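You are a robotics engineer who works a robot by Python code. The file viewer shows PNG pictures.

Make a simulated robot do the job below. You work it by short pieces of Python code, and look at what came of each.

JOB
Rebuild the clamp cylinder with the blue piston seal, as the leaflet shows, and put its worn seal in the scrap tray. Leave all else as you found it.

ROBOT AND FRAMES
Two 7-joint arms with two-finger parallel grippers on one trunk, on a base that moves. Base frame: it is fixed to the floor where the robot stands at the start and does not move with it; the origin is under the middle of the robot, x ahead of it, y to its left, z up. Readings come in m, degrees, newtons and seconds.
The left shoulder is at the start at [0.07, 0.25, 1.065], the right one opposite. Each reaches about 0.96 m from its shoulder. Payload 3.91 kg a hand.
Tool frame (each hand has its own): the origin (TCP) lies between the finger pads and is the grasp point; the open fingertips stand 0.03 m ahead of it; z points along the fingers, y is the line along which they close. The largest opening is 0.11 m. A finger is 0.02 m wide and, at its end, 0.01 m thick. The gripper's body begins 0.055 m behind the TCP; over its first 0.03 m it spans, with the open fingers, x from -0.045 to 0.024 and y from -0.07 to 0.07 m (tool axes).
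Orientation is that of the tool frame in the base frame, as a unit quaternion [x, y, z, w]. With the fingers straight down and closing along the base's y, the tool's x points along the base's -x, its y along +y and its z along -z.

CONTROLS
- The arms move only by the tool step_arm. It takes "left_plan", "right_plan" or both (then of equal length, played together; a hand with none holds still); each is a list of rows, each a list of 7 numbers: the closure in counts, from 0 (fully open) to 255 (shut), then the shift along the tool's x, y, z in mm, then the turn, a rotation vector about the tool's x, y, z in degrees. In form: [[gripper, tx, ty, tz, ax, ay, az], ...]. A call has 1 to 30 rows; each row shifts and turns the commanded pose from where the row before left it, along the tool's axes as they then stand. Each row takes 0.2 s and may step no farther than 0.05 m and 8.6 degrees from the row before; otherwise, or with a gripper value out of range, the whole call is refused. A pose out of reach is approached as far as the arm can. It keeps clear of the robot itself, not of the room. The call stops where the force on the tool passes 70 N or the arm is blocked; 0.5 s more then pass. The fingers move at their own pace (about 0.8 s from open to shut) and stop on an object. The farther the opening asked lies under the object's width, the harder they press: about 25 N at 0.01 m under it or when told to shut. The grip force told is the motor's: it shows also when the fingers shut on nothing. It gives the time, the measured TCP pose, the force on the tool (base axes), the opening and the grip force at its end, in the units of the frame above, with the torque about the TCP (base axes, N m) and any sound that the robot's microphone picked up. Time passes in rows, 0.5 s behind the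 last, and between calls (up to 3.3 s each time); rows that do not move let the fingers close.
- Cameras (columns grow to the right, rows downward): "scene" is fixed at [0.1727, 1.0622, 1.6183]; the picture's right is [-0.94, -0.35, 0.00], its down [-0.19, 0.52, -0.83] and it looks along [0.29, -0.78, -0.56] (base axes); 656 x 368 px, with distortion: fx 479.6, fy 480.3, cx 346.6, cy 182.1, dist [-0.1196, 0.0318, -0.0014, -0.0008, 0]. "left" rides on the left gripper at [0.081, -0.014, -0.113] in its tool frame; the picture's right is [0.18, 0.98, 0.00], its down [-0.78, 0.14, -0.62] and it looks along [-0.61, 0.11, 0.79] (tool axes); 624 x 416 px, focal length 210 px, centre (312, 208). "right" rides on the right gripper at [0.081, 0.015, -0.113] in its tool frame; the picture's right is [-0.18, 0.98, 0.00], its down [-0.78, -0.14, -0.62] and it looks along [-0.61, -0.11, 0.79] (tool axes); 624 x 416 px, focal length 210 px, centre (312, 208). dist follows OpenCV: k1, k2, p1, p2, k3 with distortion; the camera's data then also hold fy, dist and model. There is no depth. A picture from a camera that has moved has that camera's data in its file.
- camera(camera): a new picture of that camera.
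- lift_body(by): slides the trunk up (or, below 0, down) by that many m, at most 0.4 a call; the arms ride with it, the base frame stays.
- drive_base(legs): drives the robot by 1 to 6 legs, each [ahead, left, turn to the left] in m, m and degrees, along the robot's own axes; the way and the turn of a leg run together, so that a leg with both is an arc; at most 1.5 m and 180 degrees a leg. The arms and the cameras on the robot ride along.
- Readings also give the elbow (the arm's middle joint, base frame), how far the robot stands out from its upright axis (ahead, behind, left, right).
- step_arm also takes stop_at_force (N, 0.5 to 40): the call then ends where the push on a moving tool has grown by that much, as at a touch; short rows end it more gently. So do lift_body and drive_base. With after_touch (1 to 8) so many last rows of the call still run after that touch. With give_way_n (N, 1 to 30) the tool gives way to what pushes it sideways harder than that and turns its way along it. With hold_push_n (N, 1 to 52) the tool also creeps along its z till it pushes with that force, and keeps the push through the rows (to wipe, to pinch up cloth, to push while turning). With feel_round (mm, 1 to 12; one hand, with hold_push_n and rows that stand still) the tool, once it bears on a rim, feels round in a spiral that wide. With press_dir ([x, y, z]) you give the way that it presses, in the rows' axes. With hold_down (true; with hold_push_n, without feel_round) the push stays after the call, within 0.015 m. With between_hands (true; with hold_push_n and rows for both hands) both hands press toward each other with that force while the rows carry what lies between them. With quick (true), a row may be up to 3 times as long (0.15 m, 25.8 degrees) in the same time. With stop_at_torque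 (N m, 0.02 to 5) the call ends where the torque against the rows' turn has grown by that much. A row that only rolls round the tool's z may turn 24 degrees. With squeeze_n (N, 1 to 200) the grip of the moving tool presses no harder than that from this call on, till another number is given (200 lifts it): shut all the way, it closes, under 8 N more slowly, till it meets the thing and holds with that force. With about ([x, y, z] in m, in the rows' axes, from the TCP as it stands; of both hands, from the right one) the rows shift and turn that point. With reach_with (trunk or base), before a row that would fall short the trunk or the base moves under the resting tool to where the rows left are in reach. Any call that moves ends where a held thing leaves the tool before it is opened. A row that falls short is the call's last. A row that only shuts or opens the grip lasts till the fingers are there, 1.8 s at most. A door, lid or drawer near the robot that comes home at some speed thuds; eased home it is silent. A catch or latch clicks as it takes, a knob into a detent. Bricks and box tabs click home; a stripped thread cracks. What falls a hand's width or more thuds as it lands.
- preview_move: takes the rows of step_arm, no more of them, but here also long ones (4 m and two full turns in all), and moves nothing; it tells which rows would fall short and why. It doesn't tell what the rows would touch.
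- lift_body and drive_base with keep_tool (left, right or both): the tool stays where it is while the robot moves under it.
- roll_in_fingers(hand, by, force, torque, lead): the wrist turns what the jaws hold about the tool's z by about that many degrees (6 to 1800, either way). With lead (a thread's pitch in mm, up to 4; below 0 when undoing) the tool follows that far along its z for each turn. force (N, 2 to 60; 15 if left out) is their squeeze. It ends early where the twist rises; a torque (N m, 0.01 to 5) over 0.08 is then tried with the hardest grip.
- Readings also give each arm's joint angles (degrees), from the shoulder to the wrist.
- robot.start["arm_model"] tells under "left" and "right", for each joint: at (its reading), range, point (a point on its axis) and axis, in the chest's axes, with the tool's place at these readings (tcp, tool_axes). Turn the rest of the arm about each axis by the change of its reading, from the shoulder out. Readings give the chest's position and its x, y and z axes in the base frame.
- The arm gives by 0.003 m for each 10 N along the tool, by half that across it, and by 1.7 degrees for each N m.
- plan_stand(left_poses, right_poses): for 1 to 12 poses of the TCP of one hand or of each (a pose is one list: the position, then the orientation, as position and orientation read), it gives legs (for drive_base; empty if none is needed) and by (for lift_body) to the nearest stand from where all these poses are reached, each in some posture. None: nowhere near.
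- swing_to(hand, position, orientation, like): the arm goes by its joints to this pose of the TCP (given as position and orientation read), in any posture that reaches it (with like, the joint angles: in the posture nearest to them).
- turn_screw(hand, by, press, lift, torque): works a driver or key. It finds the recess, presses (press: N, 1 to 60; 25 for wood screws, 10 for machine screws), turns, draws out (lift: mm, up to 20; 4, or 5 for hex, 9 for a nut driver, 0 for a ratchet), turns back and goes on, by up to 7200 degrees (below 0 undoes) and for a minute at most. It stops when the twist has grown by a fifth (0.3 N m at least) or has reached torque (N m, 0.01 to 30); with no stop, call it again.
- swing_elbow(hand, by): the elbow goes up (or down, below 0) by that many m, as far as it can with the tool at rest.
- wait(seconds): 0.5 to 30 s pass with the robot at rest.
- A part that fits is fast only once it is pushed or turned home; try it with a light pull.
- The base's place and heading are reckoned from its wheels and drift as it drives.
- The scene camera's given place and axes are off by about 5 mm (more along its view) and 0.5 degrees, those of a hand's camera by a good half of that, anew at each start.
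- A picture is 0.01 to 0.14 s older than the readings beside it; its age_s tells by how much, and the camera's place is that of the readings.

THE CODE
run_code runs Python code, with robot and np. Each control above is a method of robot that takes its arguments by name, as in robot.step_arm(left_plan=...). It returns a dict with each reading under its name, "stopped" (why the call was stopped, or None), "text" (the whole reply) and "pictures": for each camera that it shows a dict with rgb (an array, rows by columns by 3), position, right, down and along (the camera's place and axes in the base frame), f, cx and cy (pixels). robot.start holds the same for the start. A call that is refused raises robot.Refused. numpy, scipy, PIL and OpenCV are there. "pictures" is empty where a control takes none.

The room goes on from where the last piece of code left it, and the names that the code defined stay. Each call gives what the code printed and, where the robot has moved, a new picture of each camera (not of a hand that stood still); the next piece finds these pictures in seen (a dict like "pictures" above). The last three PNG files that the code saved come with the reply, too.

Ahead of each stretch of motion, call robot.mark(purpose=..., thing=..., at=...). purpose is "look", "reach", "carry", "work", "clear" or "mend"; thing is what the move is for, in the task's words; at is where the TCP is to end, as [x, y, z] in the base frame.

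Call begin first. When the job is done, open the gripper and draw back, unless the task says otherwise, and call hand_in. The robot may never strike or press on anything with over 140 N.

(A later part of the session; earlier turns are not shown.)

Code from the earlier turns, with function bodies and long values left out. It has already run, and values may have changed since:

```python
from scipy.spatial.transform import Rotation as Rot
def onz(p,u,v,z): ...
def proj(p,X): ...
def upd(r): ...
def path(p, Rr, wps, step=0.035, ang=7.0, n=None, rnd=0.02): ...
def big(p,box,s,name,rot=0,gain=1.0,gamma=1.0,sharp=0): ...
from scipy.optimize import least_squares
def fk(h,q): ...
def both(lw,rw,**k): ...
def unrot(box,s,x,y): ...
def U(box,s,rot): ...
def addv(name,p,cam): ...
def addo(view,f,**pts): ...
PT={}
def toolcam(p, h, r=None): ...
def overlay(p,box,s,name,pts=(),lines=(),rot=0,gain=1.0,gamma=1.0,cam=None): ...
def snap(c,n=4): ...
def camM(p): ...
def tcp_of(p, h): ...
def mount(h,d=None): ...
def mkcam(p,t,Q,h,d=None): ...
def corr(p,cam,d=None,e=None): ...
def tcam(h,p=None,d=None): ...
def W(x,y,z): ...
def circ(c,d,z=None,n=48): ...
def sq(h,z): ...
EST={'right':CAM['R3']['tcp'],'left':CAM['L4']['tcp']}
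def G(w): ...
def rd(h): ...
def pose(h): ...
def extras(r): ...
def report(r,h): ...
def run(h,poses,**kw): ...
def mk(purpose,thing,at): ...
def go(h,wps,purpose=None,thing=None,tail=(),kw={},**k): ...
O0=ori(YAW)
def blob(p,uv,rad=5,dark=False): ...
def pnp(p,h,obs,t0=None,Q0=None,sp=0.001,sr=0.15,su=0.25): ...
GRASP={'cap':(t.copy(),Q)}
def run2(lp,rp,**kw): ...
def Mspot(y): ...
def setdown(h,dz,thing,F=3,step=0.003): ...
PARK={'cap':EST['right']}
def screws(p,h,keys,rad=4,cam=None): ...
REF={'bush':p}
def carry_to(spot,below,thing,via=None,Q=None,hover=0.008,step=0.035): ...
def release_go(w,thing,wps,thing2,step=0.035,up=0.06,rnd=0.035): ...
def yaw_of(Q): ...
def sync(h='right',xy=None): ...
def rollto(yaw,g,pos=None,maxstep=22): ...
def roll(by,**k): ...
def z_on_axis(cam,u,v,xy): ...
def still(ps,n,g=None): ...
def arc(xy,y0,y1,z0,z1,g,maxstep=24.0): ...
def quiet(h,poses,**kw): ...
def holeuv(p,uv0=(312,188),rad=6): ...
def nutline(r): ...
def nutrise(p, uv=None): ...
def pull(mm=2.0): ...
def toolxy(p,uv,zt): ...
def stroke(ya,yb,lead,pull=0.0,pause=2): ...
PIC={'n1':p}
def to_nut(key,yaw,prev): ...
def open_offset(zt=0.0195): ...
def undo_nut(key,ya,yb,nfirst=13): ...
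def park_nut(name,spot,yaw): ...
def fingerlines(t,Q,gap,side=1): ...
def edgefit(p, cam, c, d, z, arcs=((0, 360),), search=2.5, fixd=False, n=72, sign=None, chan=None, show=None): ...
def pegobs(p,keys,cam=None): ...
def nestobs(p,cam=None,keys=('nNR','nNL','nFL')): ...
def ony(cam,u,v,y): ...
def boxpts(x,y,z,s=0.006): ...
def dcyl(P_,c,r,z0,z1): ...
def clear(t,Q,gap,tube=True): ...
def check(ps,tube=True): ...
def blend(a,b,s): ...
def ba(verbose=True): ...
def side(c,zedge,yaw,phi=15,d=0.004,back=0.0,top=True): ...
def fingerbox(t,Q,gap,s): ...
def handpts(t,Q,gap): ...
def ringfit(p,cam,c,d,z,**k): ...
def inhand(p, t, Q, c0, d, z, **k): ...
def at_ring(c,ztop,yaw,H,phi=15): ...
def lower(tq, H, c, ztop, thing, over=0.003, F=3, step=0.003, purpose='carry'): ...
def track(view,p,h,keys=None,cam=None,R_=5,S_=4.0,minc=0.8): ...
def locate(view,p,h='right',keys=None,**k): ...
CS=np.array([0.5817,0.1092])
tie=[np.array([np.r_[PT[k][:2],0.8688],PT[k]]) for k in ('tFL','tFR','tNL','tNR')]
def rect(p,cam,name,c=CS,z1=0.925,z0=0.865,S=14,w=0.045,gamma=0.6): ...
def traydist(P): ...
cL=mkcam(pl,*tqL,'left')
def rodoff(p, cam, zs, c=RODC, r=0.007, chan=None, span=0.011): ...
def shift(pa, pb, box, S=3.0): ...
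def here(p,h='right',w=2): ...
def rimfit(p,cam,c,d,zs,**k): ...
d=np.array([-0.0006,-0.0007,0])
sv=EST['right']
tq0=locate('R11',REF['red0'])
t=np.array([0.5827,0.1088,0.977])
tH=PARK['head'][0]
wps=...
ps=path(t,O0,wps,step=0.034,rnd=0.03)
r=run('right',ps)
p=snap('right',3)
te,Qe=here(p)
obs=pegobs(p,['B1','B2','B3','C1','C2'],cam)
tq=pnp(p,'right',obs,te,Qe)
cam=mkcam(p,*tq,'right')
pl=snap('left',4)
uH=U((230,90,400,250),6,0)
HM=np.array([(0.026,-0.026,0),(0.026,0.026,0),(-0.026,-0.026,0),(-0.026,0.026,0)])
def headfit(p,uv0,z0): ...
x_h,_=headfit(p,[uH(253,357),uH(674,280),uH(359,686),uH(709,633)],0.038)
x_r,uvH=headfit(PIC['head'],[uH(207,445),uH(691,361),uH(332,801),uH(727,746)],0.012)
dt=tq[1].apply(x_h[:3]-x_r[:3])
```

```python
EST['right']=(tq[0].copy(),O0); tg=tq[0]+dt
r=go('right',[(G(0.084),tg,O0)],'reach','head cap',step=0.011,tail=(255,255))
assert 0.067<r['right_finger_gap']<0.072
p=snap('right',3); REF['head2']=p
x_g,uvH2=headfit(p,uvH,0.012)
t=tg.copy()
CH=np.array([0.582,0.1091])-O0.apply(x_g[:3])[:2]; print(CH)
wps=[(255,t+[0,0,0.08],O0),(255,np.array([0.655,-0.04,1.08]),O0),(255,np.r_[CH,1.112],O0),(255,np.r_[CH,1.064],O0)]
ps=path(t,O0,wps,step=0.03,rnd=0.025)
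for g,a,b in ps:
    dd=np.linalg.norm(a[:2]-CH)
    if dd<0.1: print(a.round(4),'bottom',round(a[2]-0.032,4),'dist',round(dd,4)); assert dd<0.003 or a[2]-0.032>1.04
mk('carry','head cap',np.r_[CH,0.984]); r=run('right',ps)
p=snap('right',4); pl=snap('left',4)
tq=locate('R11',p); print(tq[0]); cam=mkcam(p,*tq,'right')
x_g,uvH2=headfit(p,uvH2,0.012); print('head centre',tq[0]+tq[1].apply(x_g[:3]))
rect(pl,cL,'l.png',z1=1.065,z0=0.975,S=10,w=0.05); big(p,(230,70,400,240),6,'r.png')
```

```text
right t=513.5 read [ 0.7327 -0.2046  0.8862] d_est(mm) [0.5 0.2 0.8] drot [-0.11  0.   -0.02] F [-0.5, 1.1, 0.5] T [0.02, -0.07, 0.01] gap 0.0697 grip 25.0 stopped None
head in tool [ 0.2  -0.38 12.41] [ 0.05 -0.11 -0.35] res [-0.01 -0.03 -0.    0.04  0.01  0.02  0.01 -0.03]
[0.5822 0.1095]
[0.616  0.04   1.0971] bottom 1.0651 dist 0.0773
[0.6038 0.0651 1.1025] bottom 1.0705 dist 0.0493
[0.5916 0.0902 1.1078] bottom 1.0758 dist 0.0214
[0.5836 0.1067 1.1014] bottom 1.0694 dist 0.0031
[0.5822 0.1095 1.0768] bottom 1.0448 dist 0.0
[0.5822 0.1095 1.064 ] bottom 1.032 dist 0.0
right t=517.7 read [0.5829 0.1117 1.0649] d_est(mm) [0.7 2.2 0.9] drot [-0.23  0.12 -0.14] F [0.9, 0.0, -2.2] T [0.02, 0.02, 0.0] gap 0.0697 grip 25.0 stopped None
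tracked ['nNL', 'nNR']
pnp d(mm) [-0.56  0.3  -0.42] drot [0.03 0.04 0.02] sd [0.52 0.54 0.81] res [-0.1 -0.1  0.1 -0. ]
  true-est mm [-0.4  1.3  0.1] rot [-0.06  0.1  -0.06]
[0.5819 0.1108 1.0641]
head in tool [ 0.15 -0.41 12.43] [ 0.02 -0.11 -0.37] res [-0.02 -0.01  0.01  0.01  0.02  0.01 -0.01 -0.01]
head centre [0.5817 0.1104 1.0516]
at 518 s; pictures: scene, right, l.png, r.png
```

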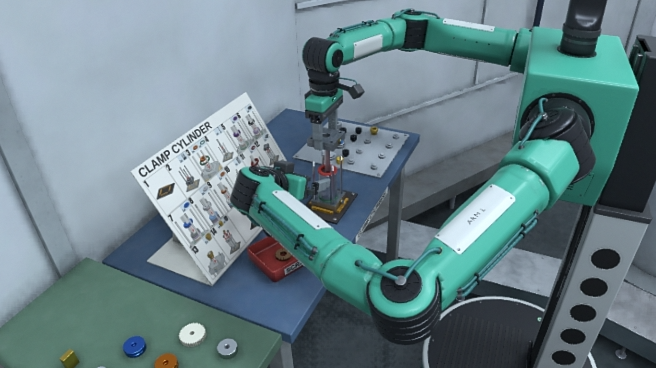

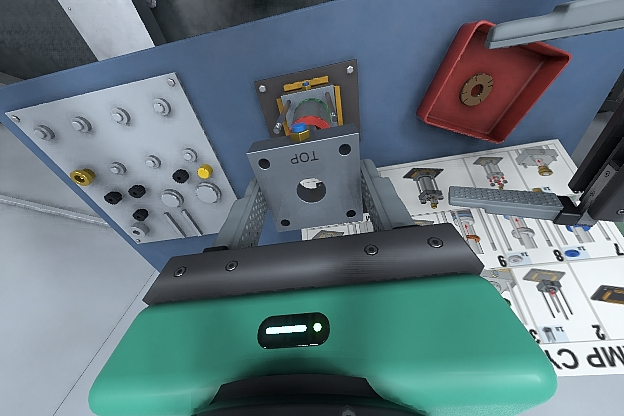

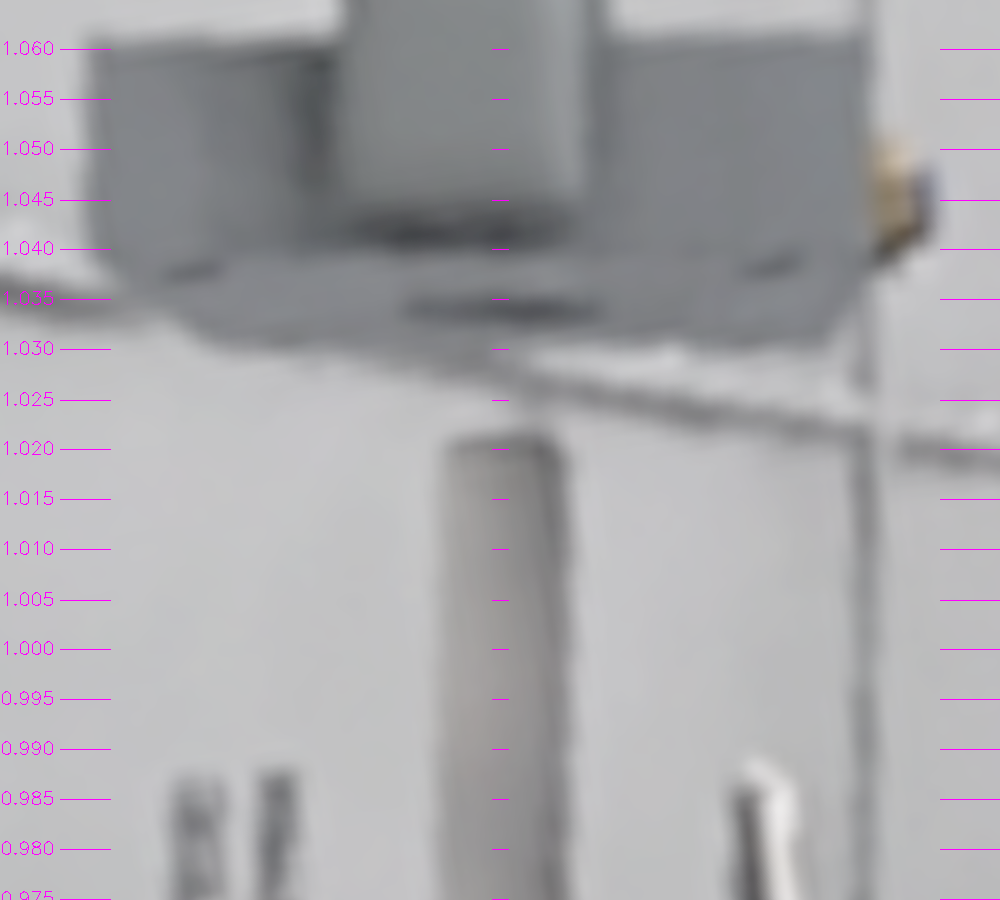

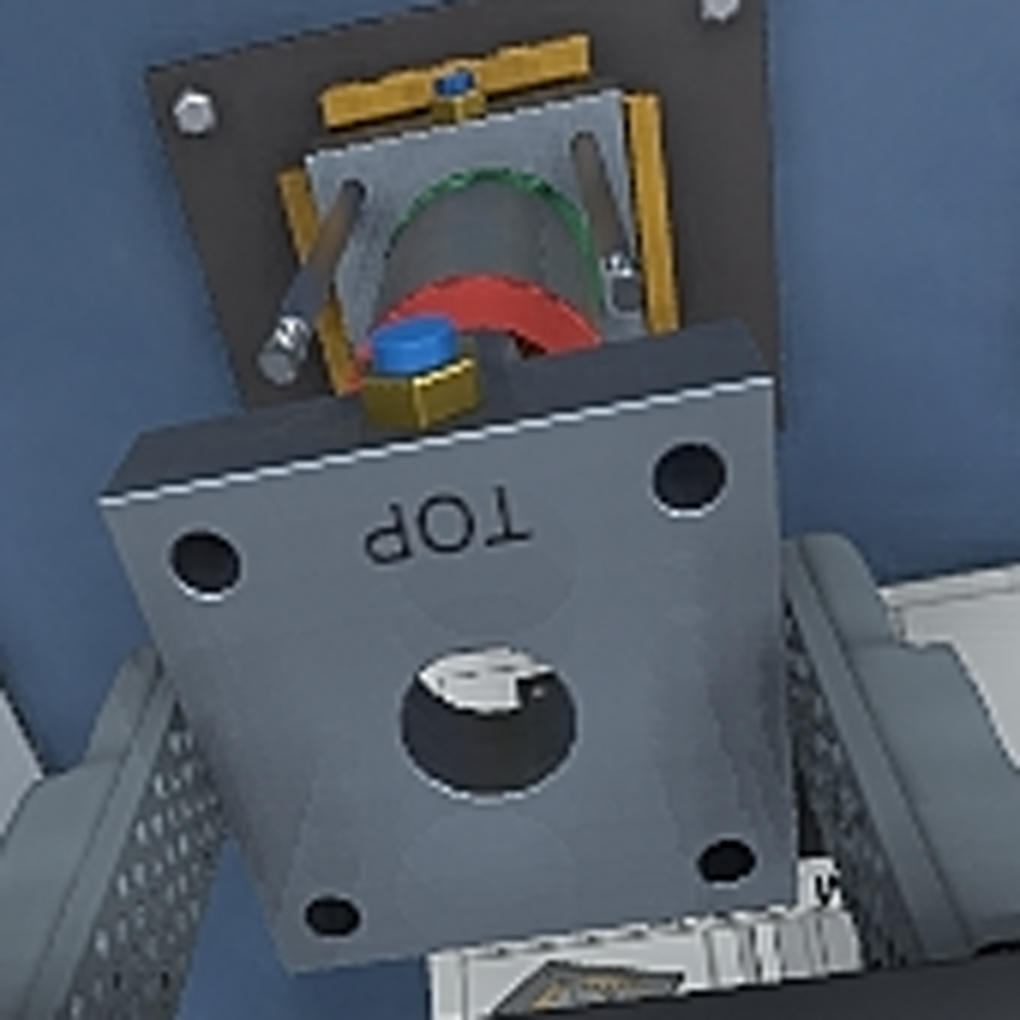

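```python
u_=U((230,70,400,240),6,0); print(onz(cam,*u_(278,365),0.9865),PT['tNR'],onz(cam,*u_(622,293),0.9865),PT['tNL'])
t=np.array([0.5821,0.111,1.0643]); EST['right']=(t,O0); xy=np.array([0.582,0.1095])
r=go('right',[(255,np.r_[xy,1.058],O0),(255,np.r_[xy,1.023],O0)],step=0.005,rnd=0,kw=dict(stop_at_force=5))
assert not r['stopped']
p=snap('right',4); pl=snap('left',4)
tq=locate('R11',p); print(tq[0]); cam=mkcam(p,*tq,'right')
x_g,uvH2=headfit(p,uvH2,0.012)
holes=tq[0]+tq[1].apply(Rot.from_rotvec(x_g[3:]).apply(HM)+x_g[:3]+[0,0,0.02]); print(holes, holes.mean(0))
print(np.array([PT[k] for k in ('tNR','tNL','tFR','tFL')]))
rect(pl,cL,'l.png',z1=1.025,z0=0.955,S=10,w=0.05); overlay(p,(230,70,400,240),6,'r.png',cam=cam,lines=tie)
```

```text
[0.554  0.0845 0.9865] [0.5551 0.0842 0.9867] [0.5557 0.1359 0.9865] [0.5575 0.1365 0.9868]
right t=520.2 read [0.5826 0.11   1.0236] d_est(mm) [0.6 0.5 0.6] drot [-0.23  0.12 -0.14] F [-0.2, -0.8, -2.9] T [0.02, 0.0, -0.01] gap 0.0697 grip 24.8 stopped None
tracked ['nNL', 'nNR']
pnp d(mm) [ 0.27 -0.05 -0.73] drot [ 0.   -0.03 -0.03] sd [0.44 0.47 0.76] res [-0.1  0.   0.1 -0.1]
  true-est mm [ 0.6  0.2 -0.6] rot [-0.1   0.03 -0.1 ]
[0.5826 0.1097 1.0224]
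head in tool [ 0.16 -0.4  12.43] [ 0.04 -0.11 -0.36] res [-0.03 -0.03  0.01  0.03  0.04  0.02 -0.02 -0.02]
[[0.5552 0.0845 0.99  ]
 [0.5577 0.1365 0.9898]
 [0.6071 0.082  0.99  ]
 [0.6097 0.1339 0.9899]] [0.5824 0.1092 0.9899]
[[0.5551 0.0842 0.9867]
 [0.5575 0.1365 0.9868]
 [0.607  0.082  0.9862]
 [0.6092 0.1337 0.9865]]
at 520 s; pictures: scene, right, l.png, r.png
```

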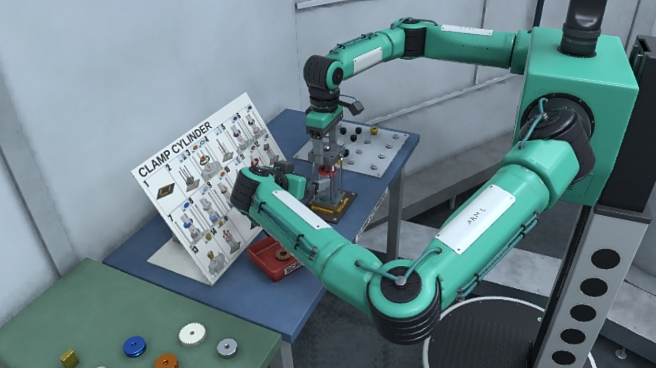

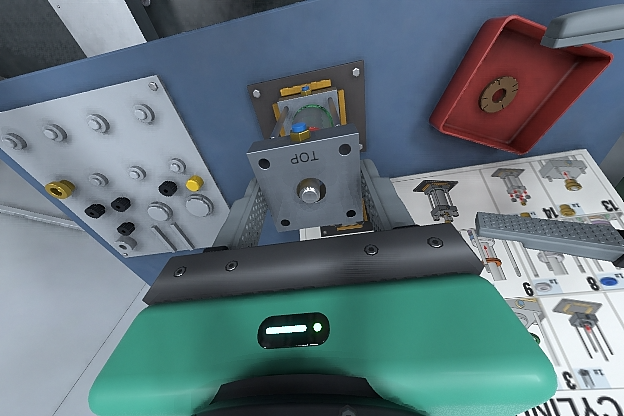

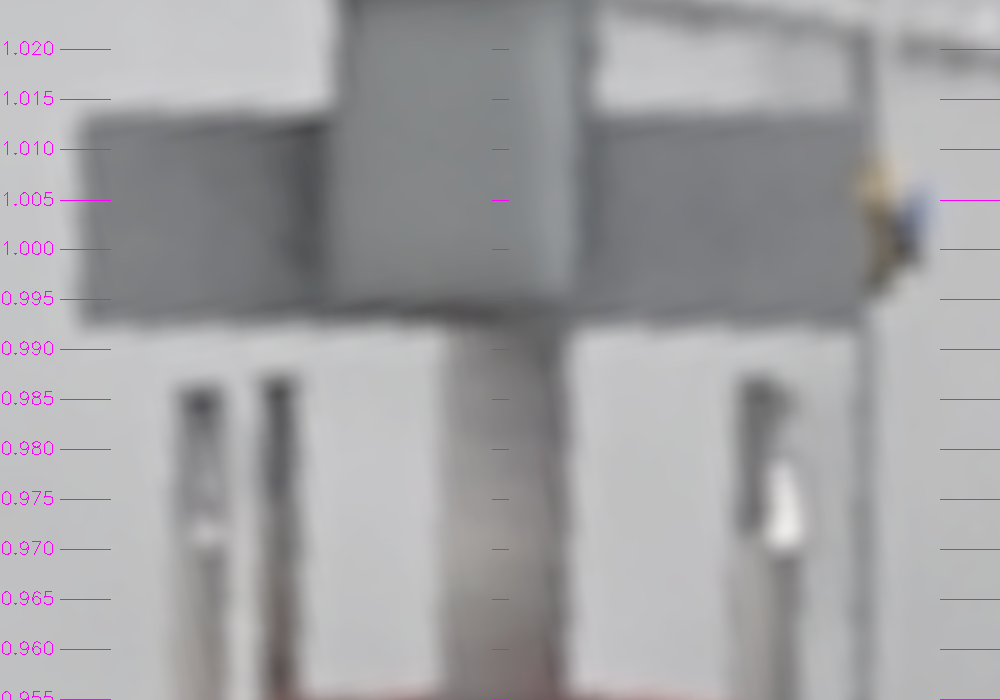

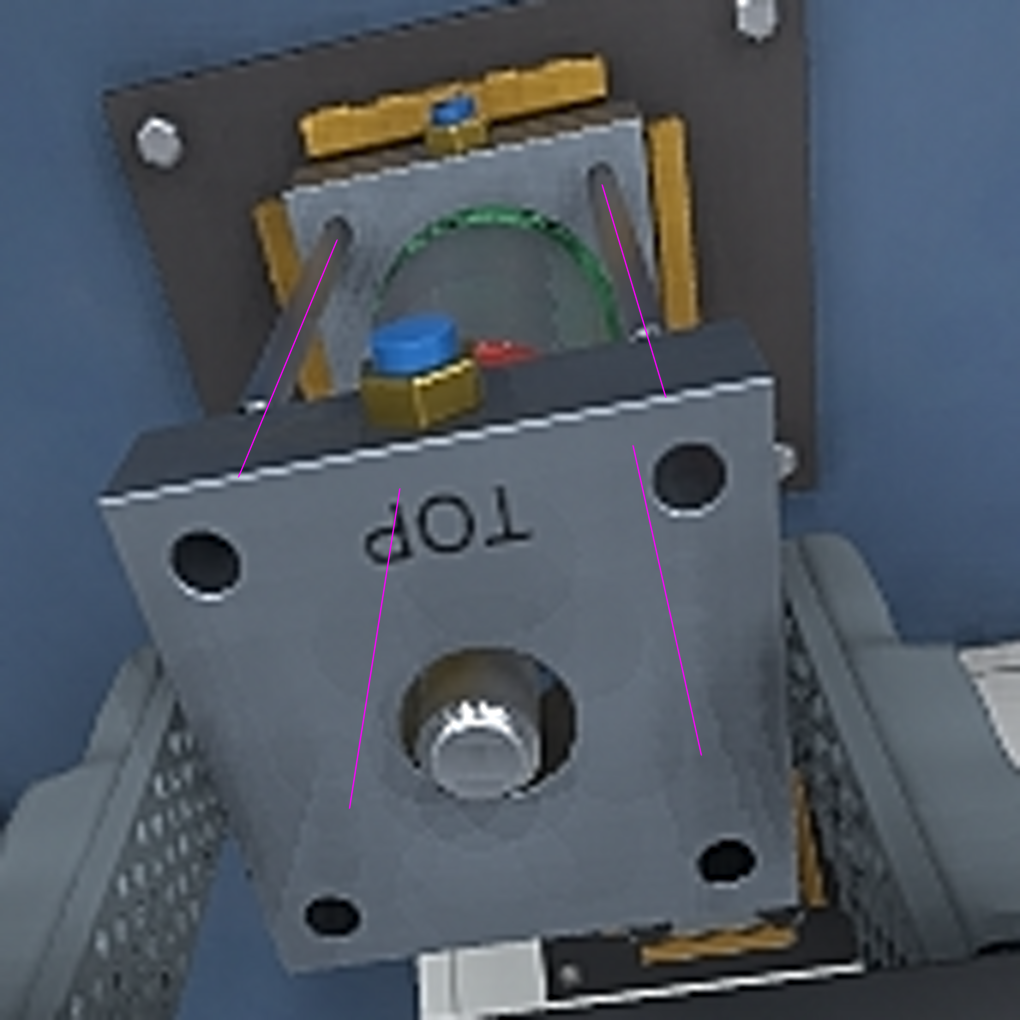

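```python
t=tq[0].copy(); t[2]=1.023; EST['right']=(t,O0); d=np.array([-0.0007,-0.0004,0])
r=go('right',[(255,t+d-[0,0,0.002],O0),(255,np.r_[(t+d)[:2],0.9808],O0)],step=0.004,rnd=0,kw=dict(stop_at_force=6))
if r['stopped']: EST['right']=(np.r_[(t+d)[:2],rd('right')[0][2]],O0)
p=snap('right',4); pl=snap('left',4)
tq=locate('R11',p); print(tq[0]); cam=mkcam(p,*tq,'right')
sv=EST['right']; EST['right']=GRASP['head']; tq0=locate('R11',REF['head0']); EST['right']=sv; print('orig',tq0[0])
rect(pl,cL,'l.png',z1=1.0,z0=0.93,S=10,w=0.05); big(p,(230,90,400,250),6,'r.png')
```

```text
right t=522.8 read [0.5825 0.1092 0.9837] d_est(mm) [ 0.6 -0.1  2.9] drot [-0.11  0.   -0.25] F [1.5, 1.6, 2.4] T [0.06, -0.04, -0.01] gap 0.0697 grip 25.5 stopped None
tracked ['tFR', 'tNR', 'nNL', 'nNR']
pnp d(mm) [ 0.63 -0.93  1.28] drot [0.1  0.24 0.07] sd [0.26 0.2  0.37] res [ 0.4 -0.1 -0.4  0.3 -0.1  0.   0.2 -0.4]
  true-est mm [ 1.  -0.6  2.7] rot [ 0.06  0.21 -0.08]
[0.5829 0.1086 0.9835]
tracked ['tFR', 'tNL', 'tNR', 'nNL', 'nNR']
pnp d(mm) [0.1  0.36 0.32] drot [0.05 0.17 0.08] sd [0.18 0.11 0.31] res [ 0.1 -0.2  0.2 -0.1 -0.4  0.6 -0.3  0.   0.4 -0.2]
  true-est mm [0.3 1.4 0.1] rot [-0.01  0.29  0.12]
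orig [0.5818 0.1099 0.9841]
at 523 s; pictures: scene, right, l.png, r.png
```

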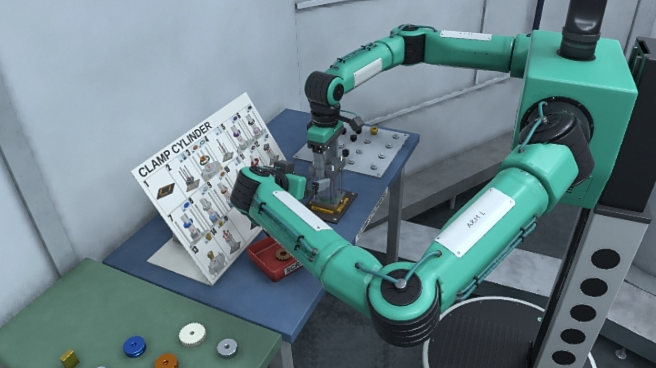

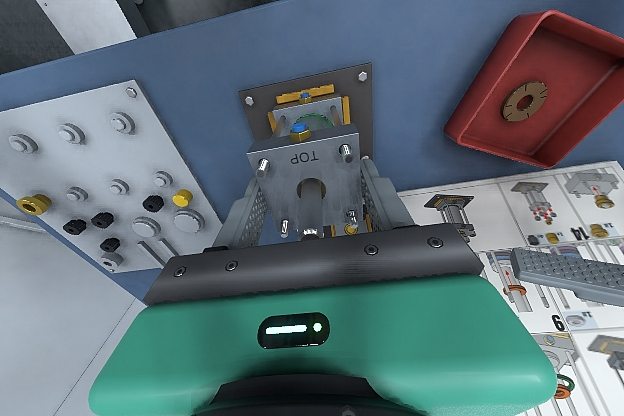

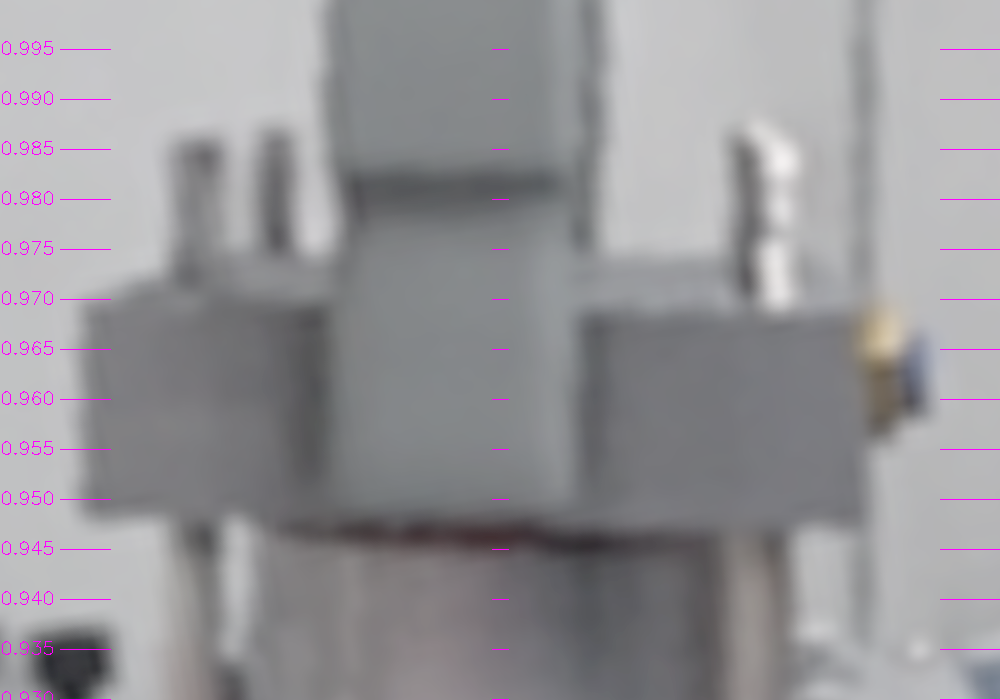

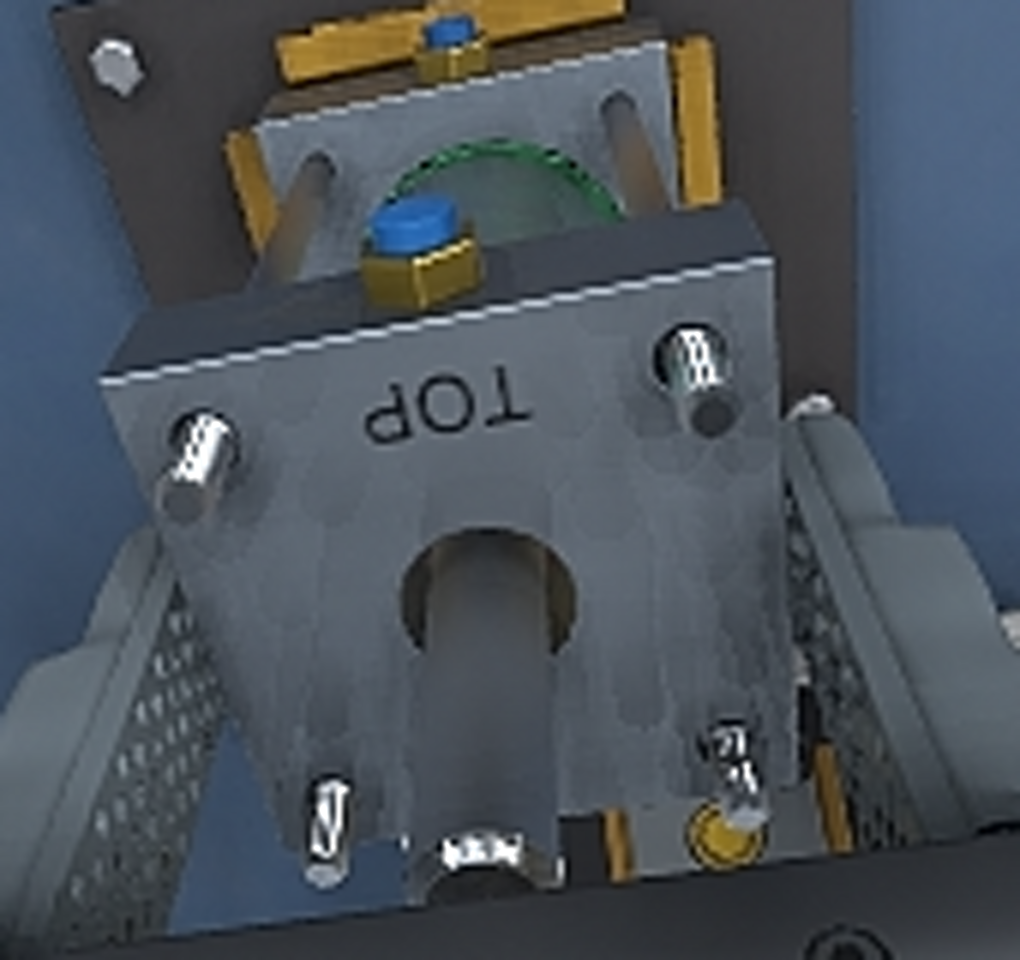

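```python
t=np.array([0.5823,0.109,0.9838]); EST['right']=(np.r_[t[:2],0.9812],O0)
tB=PARK['bush'][0]
mk('clear','head cap',t+[0,0,0.1]); run('right',[(G(0.084),t,O0)])
wps=[(G(0.084),t+[0,0,0.10],O0),(G(0.044),np.array([0.585,-0.12,1.03]),O0),(G(0.044),tB+[0,0.006,0.07],O0),(G(0.044),tB+[0,0,0.02],O0)]
ps=path(t,O0,wps,step=0.036,rnd=0.03); ps=[(G(0.084) if i<6 else g,a,b) for i,(g,a,b) in enumerate(ps)]; check(ps[2:],False)
mk('reach','brass bushing',tB); r=run('right',ps)
p=snap('right',3); te,Qe=here(p); cam=mkcam(p,te,Qe,'right'); print(te,(Qe*O0.inv()).as_rotvec(degrees=True))
obs=pegobs(p,['A2','A3','A4','B2','B3'],cam); tq=pnp(p,'right',obs,te,Qe); cam=mkcam(p,*tq,'right'); print(tq[0])
rimfit(p,cam,tB,0.0275,(0.865,0.867,0.869),chan=(0.5,0.5,-1),arcs=((-110,110),))
big(p,(260,120,370,220),8,'r.png'); big(REF['bush'],(260,120,370,220),8,'r2.png')
pl=snap('left',4); PL_head=pl; rect(pl,cL,'l.png',z1=1.0,z0=0.93,S=10,w=0.05)
```

```text
right t=523.8 read [0.5821 0.1092 0.9832] d_est(mm) [-0.2  0.2 -0.6] drot [-0.11  0.   -0.25] F [0.9, 0.2, -0.1] T [0.03, 0.02, -0.01] gap 0.0833 grip 0.0 stopped None
{'f_rod': (24, 2)}
right t=528.2 read [ 0.5867 -0.2989  0.9087] d_est(mm) [ 0.7 -0.9  0.1] drot [-0.11  0.23 -0.14] F [-0.6, 0.0, -0.2] T [0.0, -0.06, 0.0] gap 0.0437 grip 0.0 stopped None
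[ 0.586  -0.2984  0.9084] [-0.0441  0.1748 -0.0941]
pnp d(mm) [-0.5  -0.05  0.4 ] drot [-0.23 -0.06  0.03] sd [0.18 0.26 0.45] res [-0.5  0.2  1.  -0.6 -1.   0.2  0.2  0.1  0.3 -0.2]
[ 0.5855 -0.2985  0.9088]
   z 0.865 [ 0.5862 -0.2993] 0.0279 0.07
   z 0.867 [ 0.5851 -0.299 ] 0.0276 0.07
   z 0.869 [ 0.5841 -0.2988] 0.0272 0.04
at 528 s; pictures: scene, right, r.png, r2.png, l.png
```

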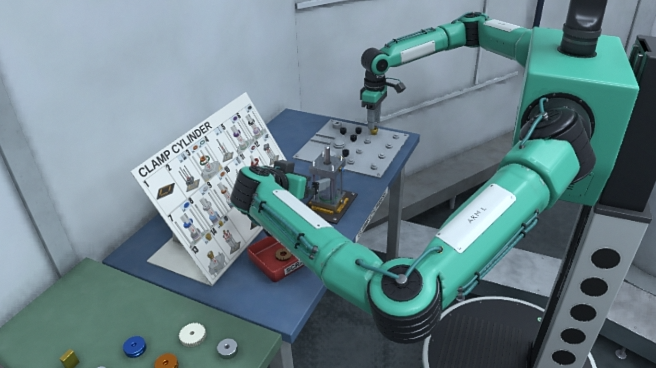

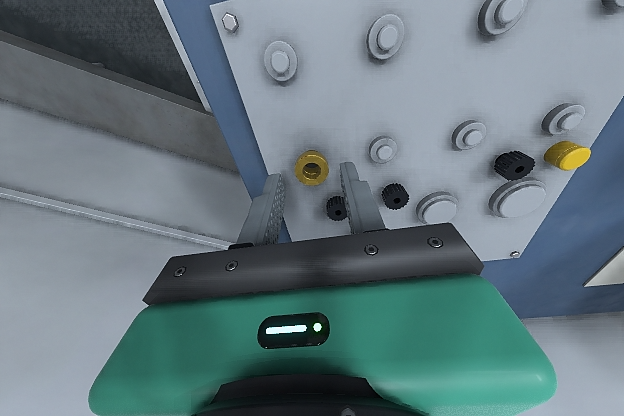

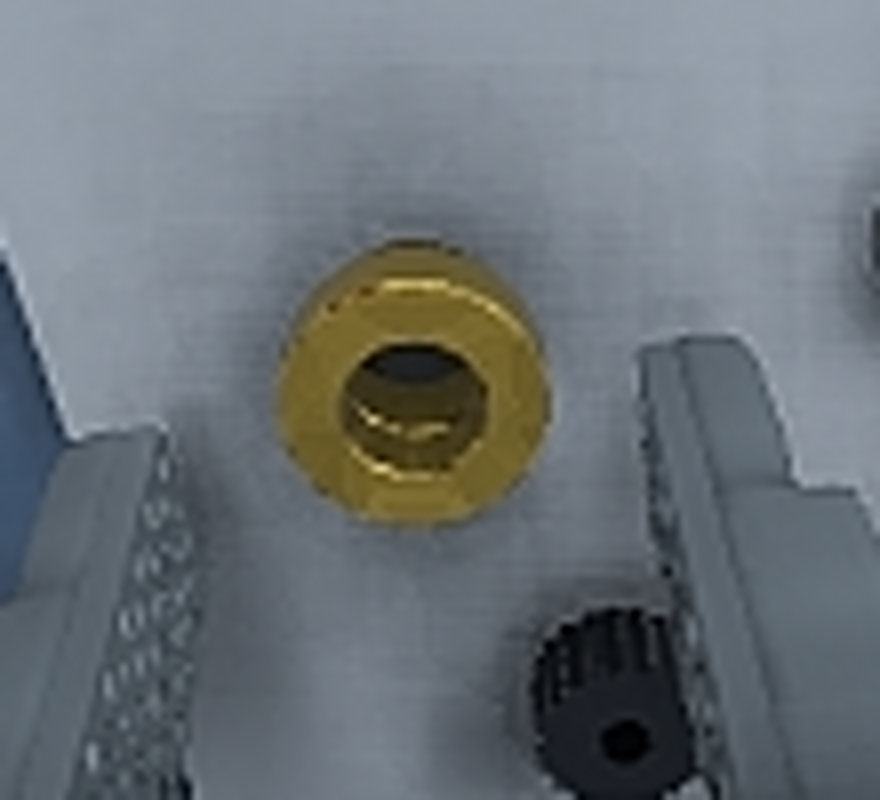

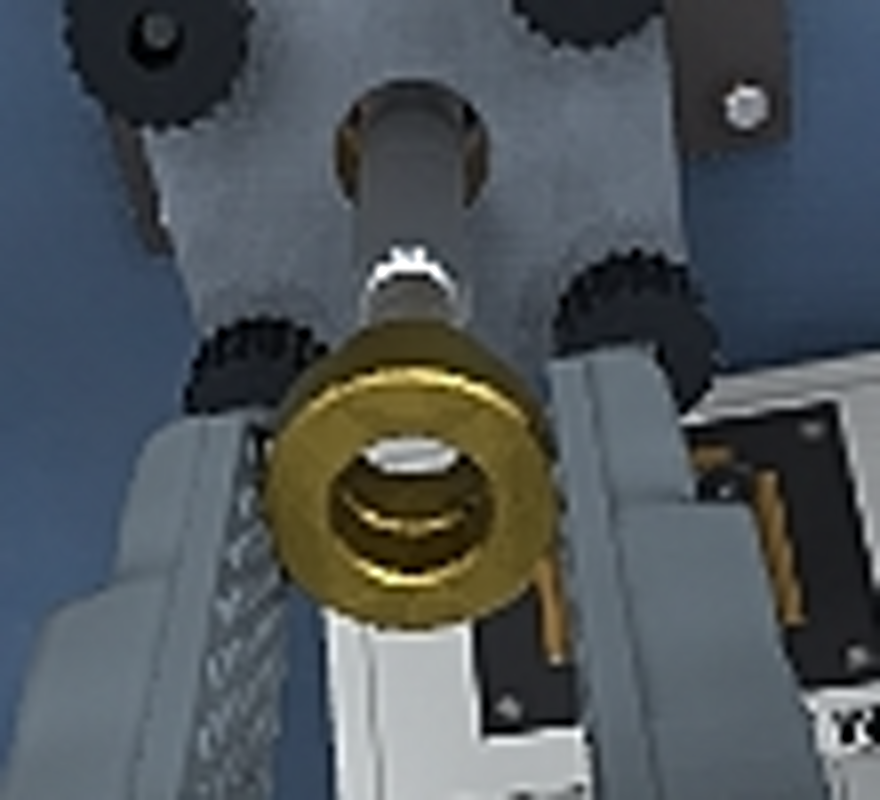

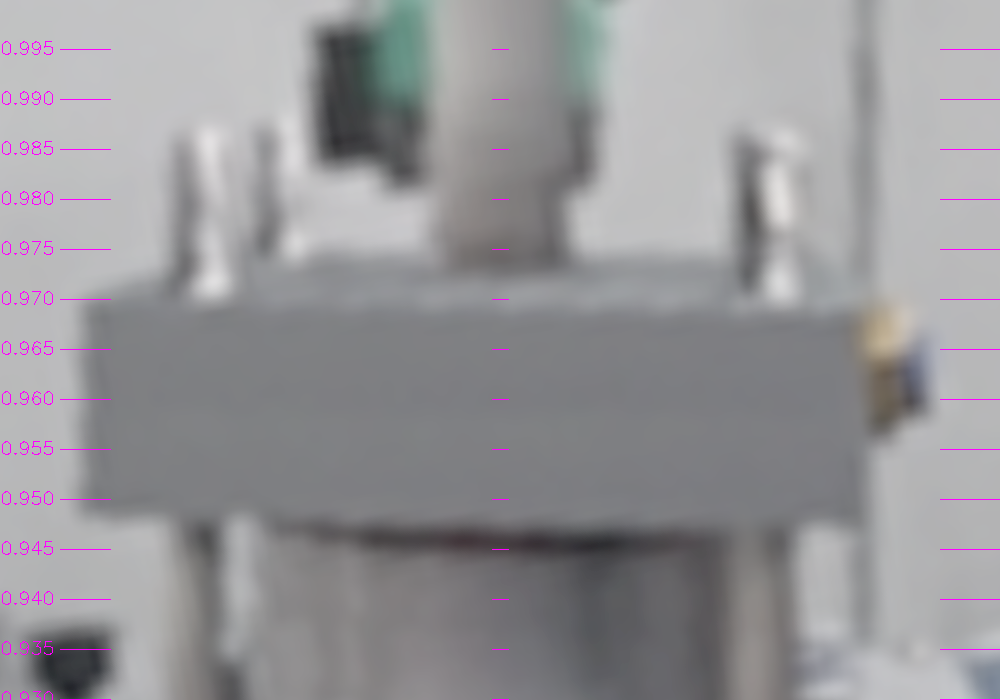

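```python
EST['right']=(tq[0].copy(),O0); tg=np.array([0.5852,-0.2987,0.8886])
r=go('right',[(G(0.042),tg,O0)],'reach','brass bushing',step=0.01,tail=(255,255))
assert 0.025<r['right_finger_gap']<0.029
p=snap('right',3); REF['bush2']=p; ct=tcam('right',p)
cb,dd,e=edgefit(p,ct,(0,0),0.0275,0.0216,arcs=((110,250),),chan=(0.5,0.5,-1)); print('flange in tool',cb,dd,e)
cb,dd,e=edgefit(p,ct,(0,0),0.0148,0.0216); print('bore in tool',cb,dd,e)
t=tg.copy(); CBU=np.array([0.5815,0.1088])-O0.apply(np.r_[cb,0])[:2]; print(CBU)
wps=[(255,t+[0,0,0.08],O0),(255,np.array([0.583,-0.06,1.085]),O0),(255,np.r_[CBU,1.112],O0),(255,np.r_[CBU,1.0695],O0)]
ps=path(t,O0,wps,step=0.034,rnd=0.022)
for g,a,b in ps:
    dd=np.linalg.norm(a[:2]-CBU)
    if dd<0.07: print(a.round(4),'bottom',round(a[2]-0.044,4),'dist',round(dd,4)); assert dd<0.003 or a[2]-0.044>1.04
mk('carry','brass bushing',np.r_[CBU,1.002]); r=run('right',ps)
p=snap('right',4); pl=snap('left',4)
tq=locate('R11',p); print(tq[0]); cam=mkcam(p,*tq,'right')
rect(pl,cL,'l.png',z1=1.055,z0=0.995,S=14,w=0.03); big(p,(260,120,370,220),8,'r.png')
```

```text
right t=530.0 read [ 0.585  -0.299   0.8888] d_est(mm) [-0.2 -0.3  0.2] drot [ 0.01  0.23 -0.14] F [-0.8, 0.1, 0.2] T [0.0, 0.03, 0.0] gap 0.0272 grip 25.2 stopped None
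flange in tool [-0.0002 -0.0004] 0.027813488969711486 0.025585929577980792
bore in tool [-0.0008 -0.0005] 0.015727948834272126 0.07803227228087094
[0.5807 0.1093]
[0.5812 0.0716 1.106 ] bottom 1.062 dist 0.0377
[0.5808 0.1012 1.1075] bottom 1.0635 dist 0.0081
[0.5807 0.1093 1.0843] bottom 1.0403 dist 0.0
[0.5807 0.1093 1.0695] bottom 1.0255 dist 0.0
right t=534.6 read [0.5807 0.1078 1.0689] d_est(mm) [-0.  -1.5 -0.6] drot [-0.11  0.23 -0.14] F [0.0, 0.1, -0.7] T [0.0, 0.01, 0.0] gap 0.0272 grip 24.8 stopped None
tracked ['nFL', 'nNL', 'nNR']
pnp d(mm) [-0.77  0.41 -0.44] drot [ 0.05  0.03 -0.03] sd [0.54 0.55 0.75] res [-0.   0.2 -0.2 -0.1  0.2 -0.1]
  true-est mm [-0.5 -0.2 -0.6] rot [ 0.01  0.13 -0.09]
[0.5802 0.1091 1.0689]
at 535 s; pictures: scene, right, l.png, r.png
```

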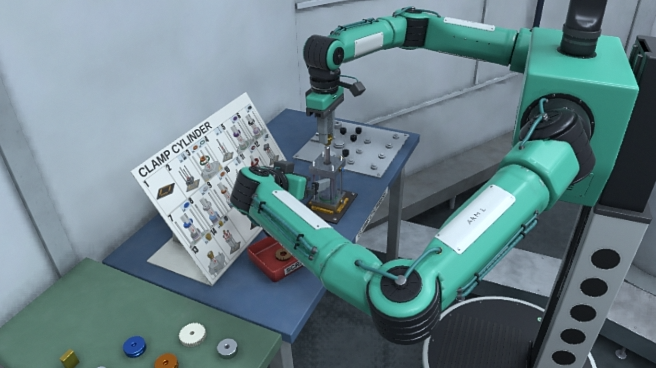

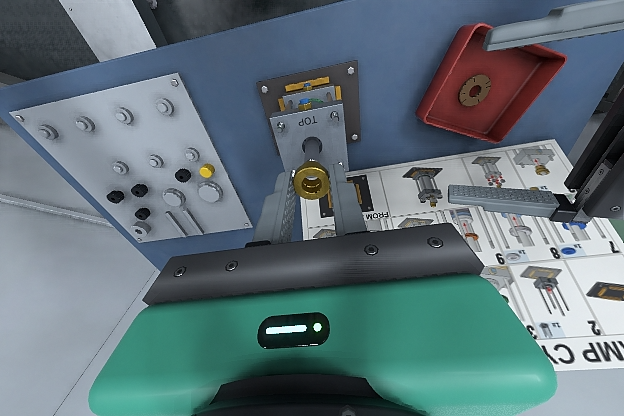

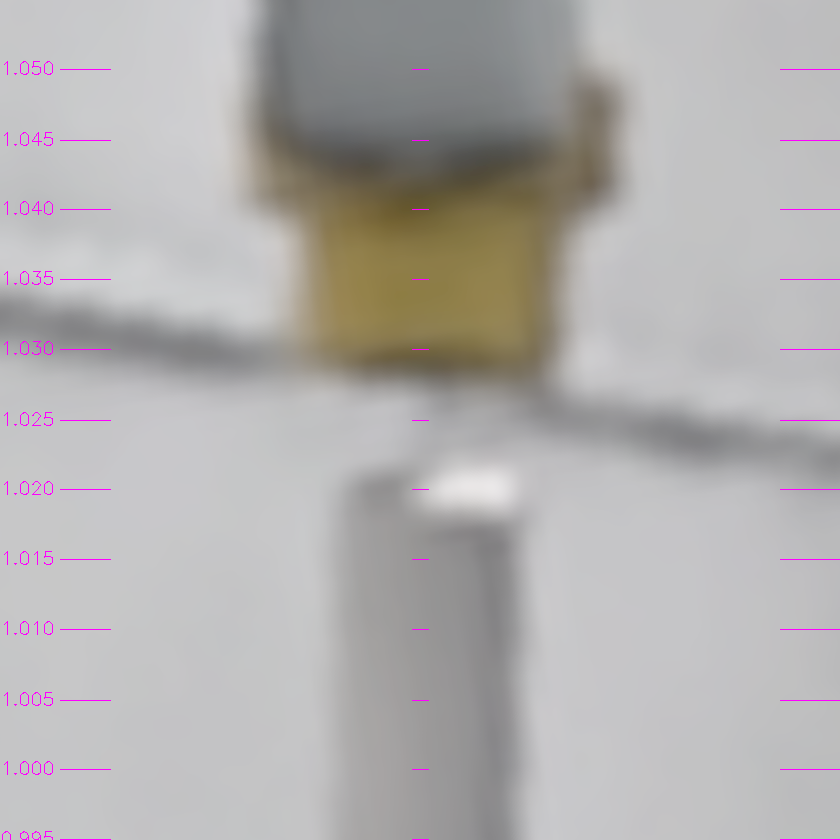

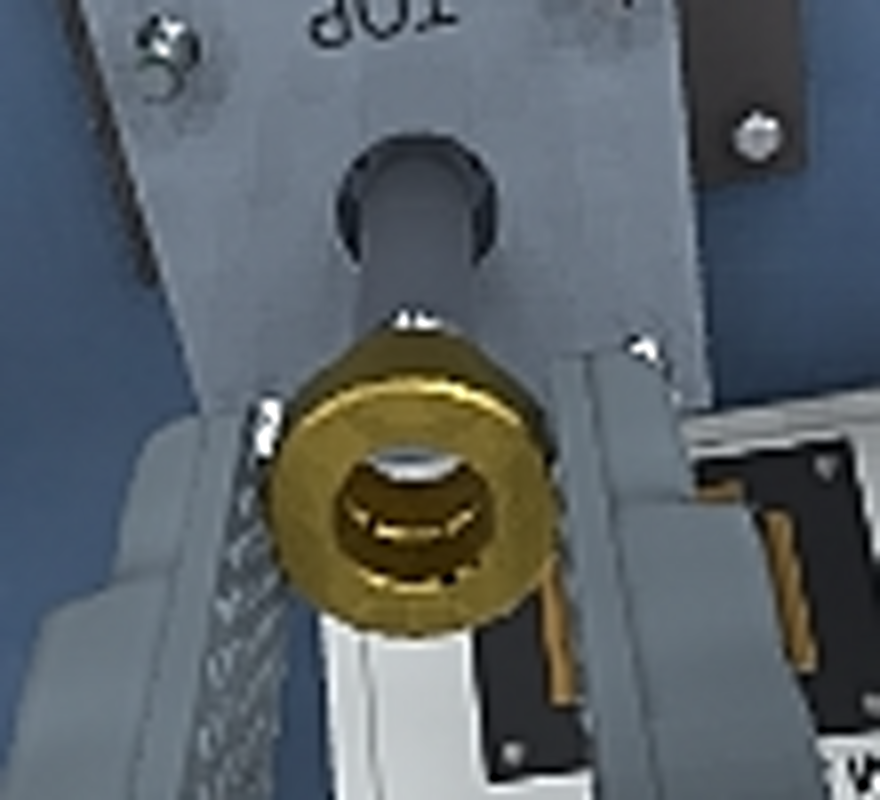

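```python
t=np.array([0.5804,0.1088,1.069]); EST['right']=(t,O0)
r=go('right',[(255,t+[0.0002,0,-0.02],O0),(255,np.array([0.5809,0.1088,0.9995]),O0)],step=0.005,rnd=0,kw=dict(stop_at_force=5))
if r['stopped']: EST['right']=(np.r_[0.5809,0.1088,rd('right')[0][2]],O0)
p=snap('right',4); pl=snap('left',4)
tq=locate('R11',p); print(tq[0]); cam=mkcam(p,*tq,'right')
rect(pl,cL,'l.png',z1=1.01,z0=0.95,S=12,w=0.045); big(p,(240,110,390,240),6,'r.png')
```

```text
right t=538.2 read [0.5807 0.108  1.0009] d_est(mm) [-0.2 -0.8  1.4] drot [ 0.    0.11 -0.14] F [0.9, -0.1, 0.9] T [0.02, -0.06, 0.0] gap 0.0272 grip 24.9 stopped stopped in row 15 (right hand): the force on the tool changed by as much as was asked; the commanded pose now lies on the row's line, as far along as the tool got
  >> ["stopped in row 15 (right hand): the force on the tool changed by as much as was asked; the commanded pose now lies on the row's line, as far along as the tool got"]
tracked ['rod', 'nFL', 'nNL', 'nNR']
pnp d(mm) [0.29 0.39 0.41] drot [-0.09  0.18  0.02] sd [0.35 0.15 0.45] res [ 0.1  0.1 -0.  -0.1 -0.2 -0.   0.1 -0.1]
  true-est mm [0.2 0.4 0.6] rot [-0.07  0.27 -0.07]
[0.5811 0.1092 1.0015]
at 538 s; pictures: scene, right, l.png, r.png
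```

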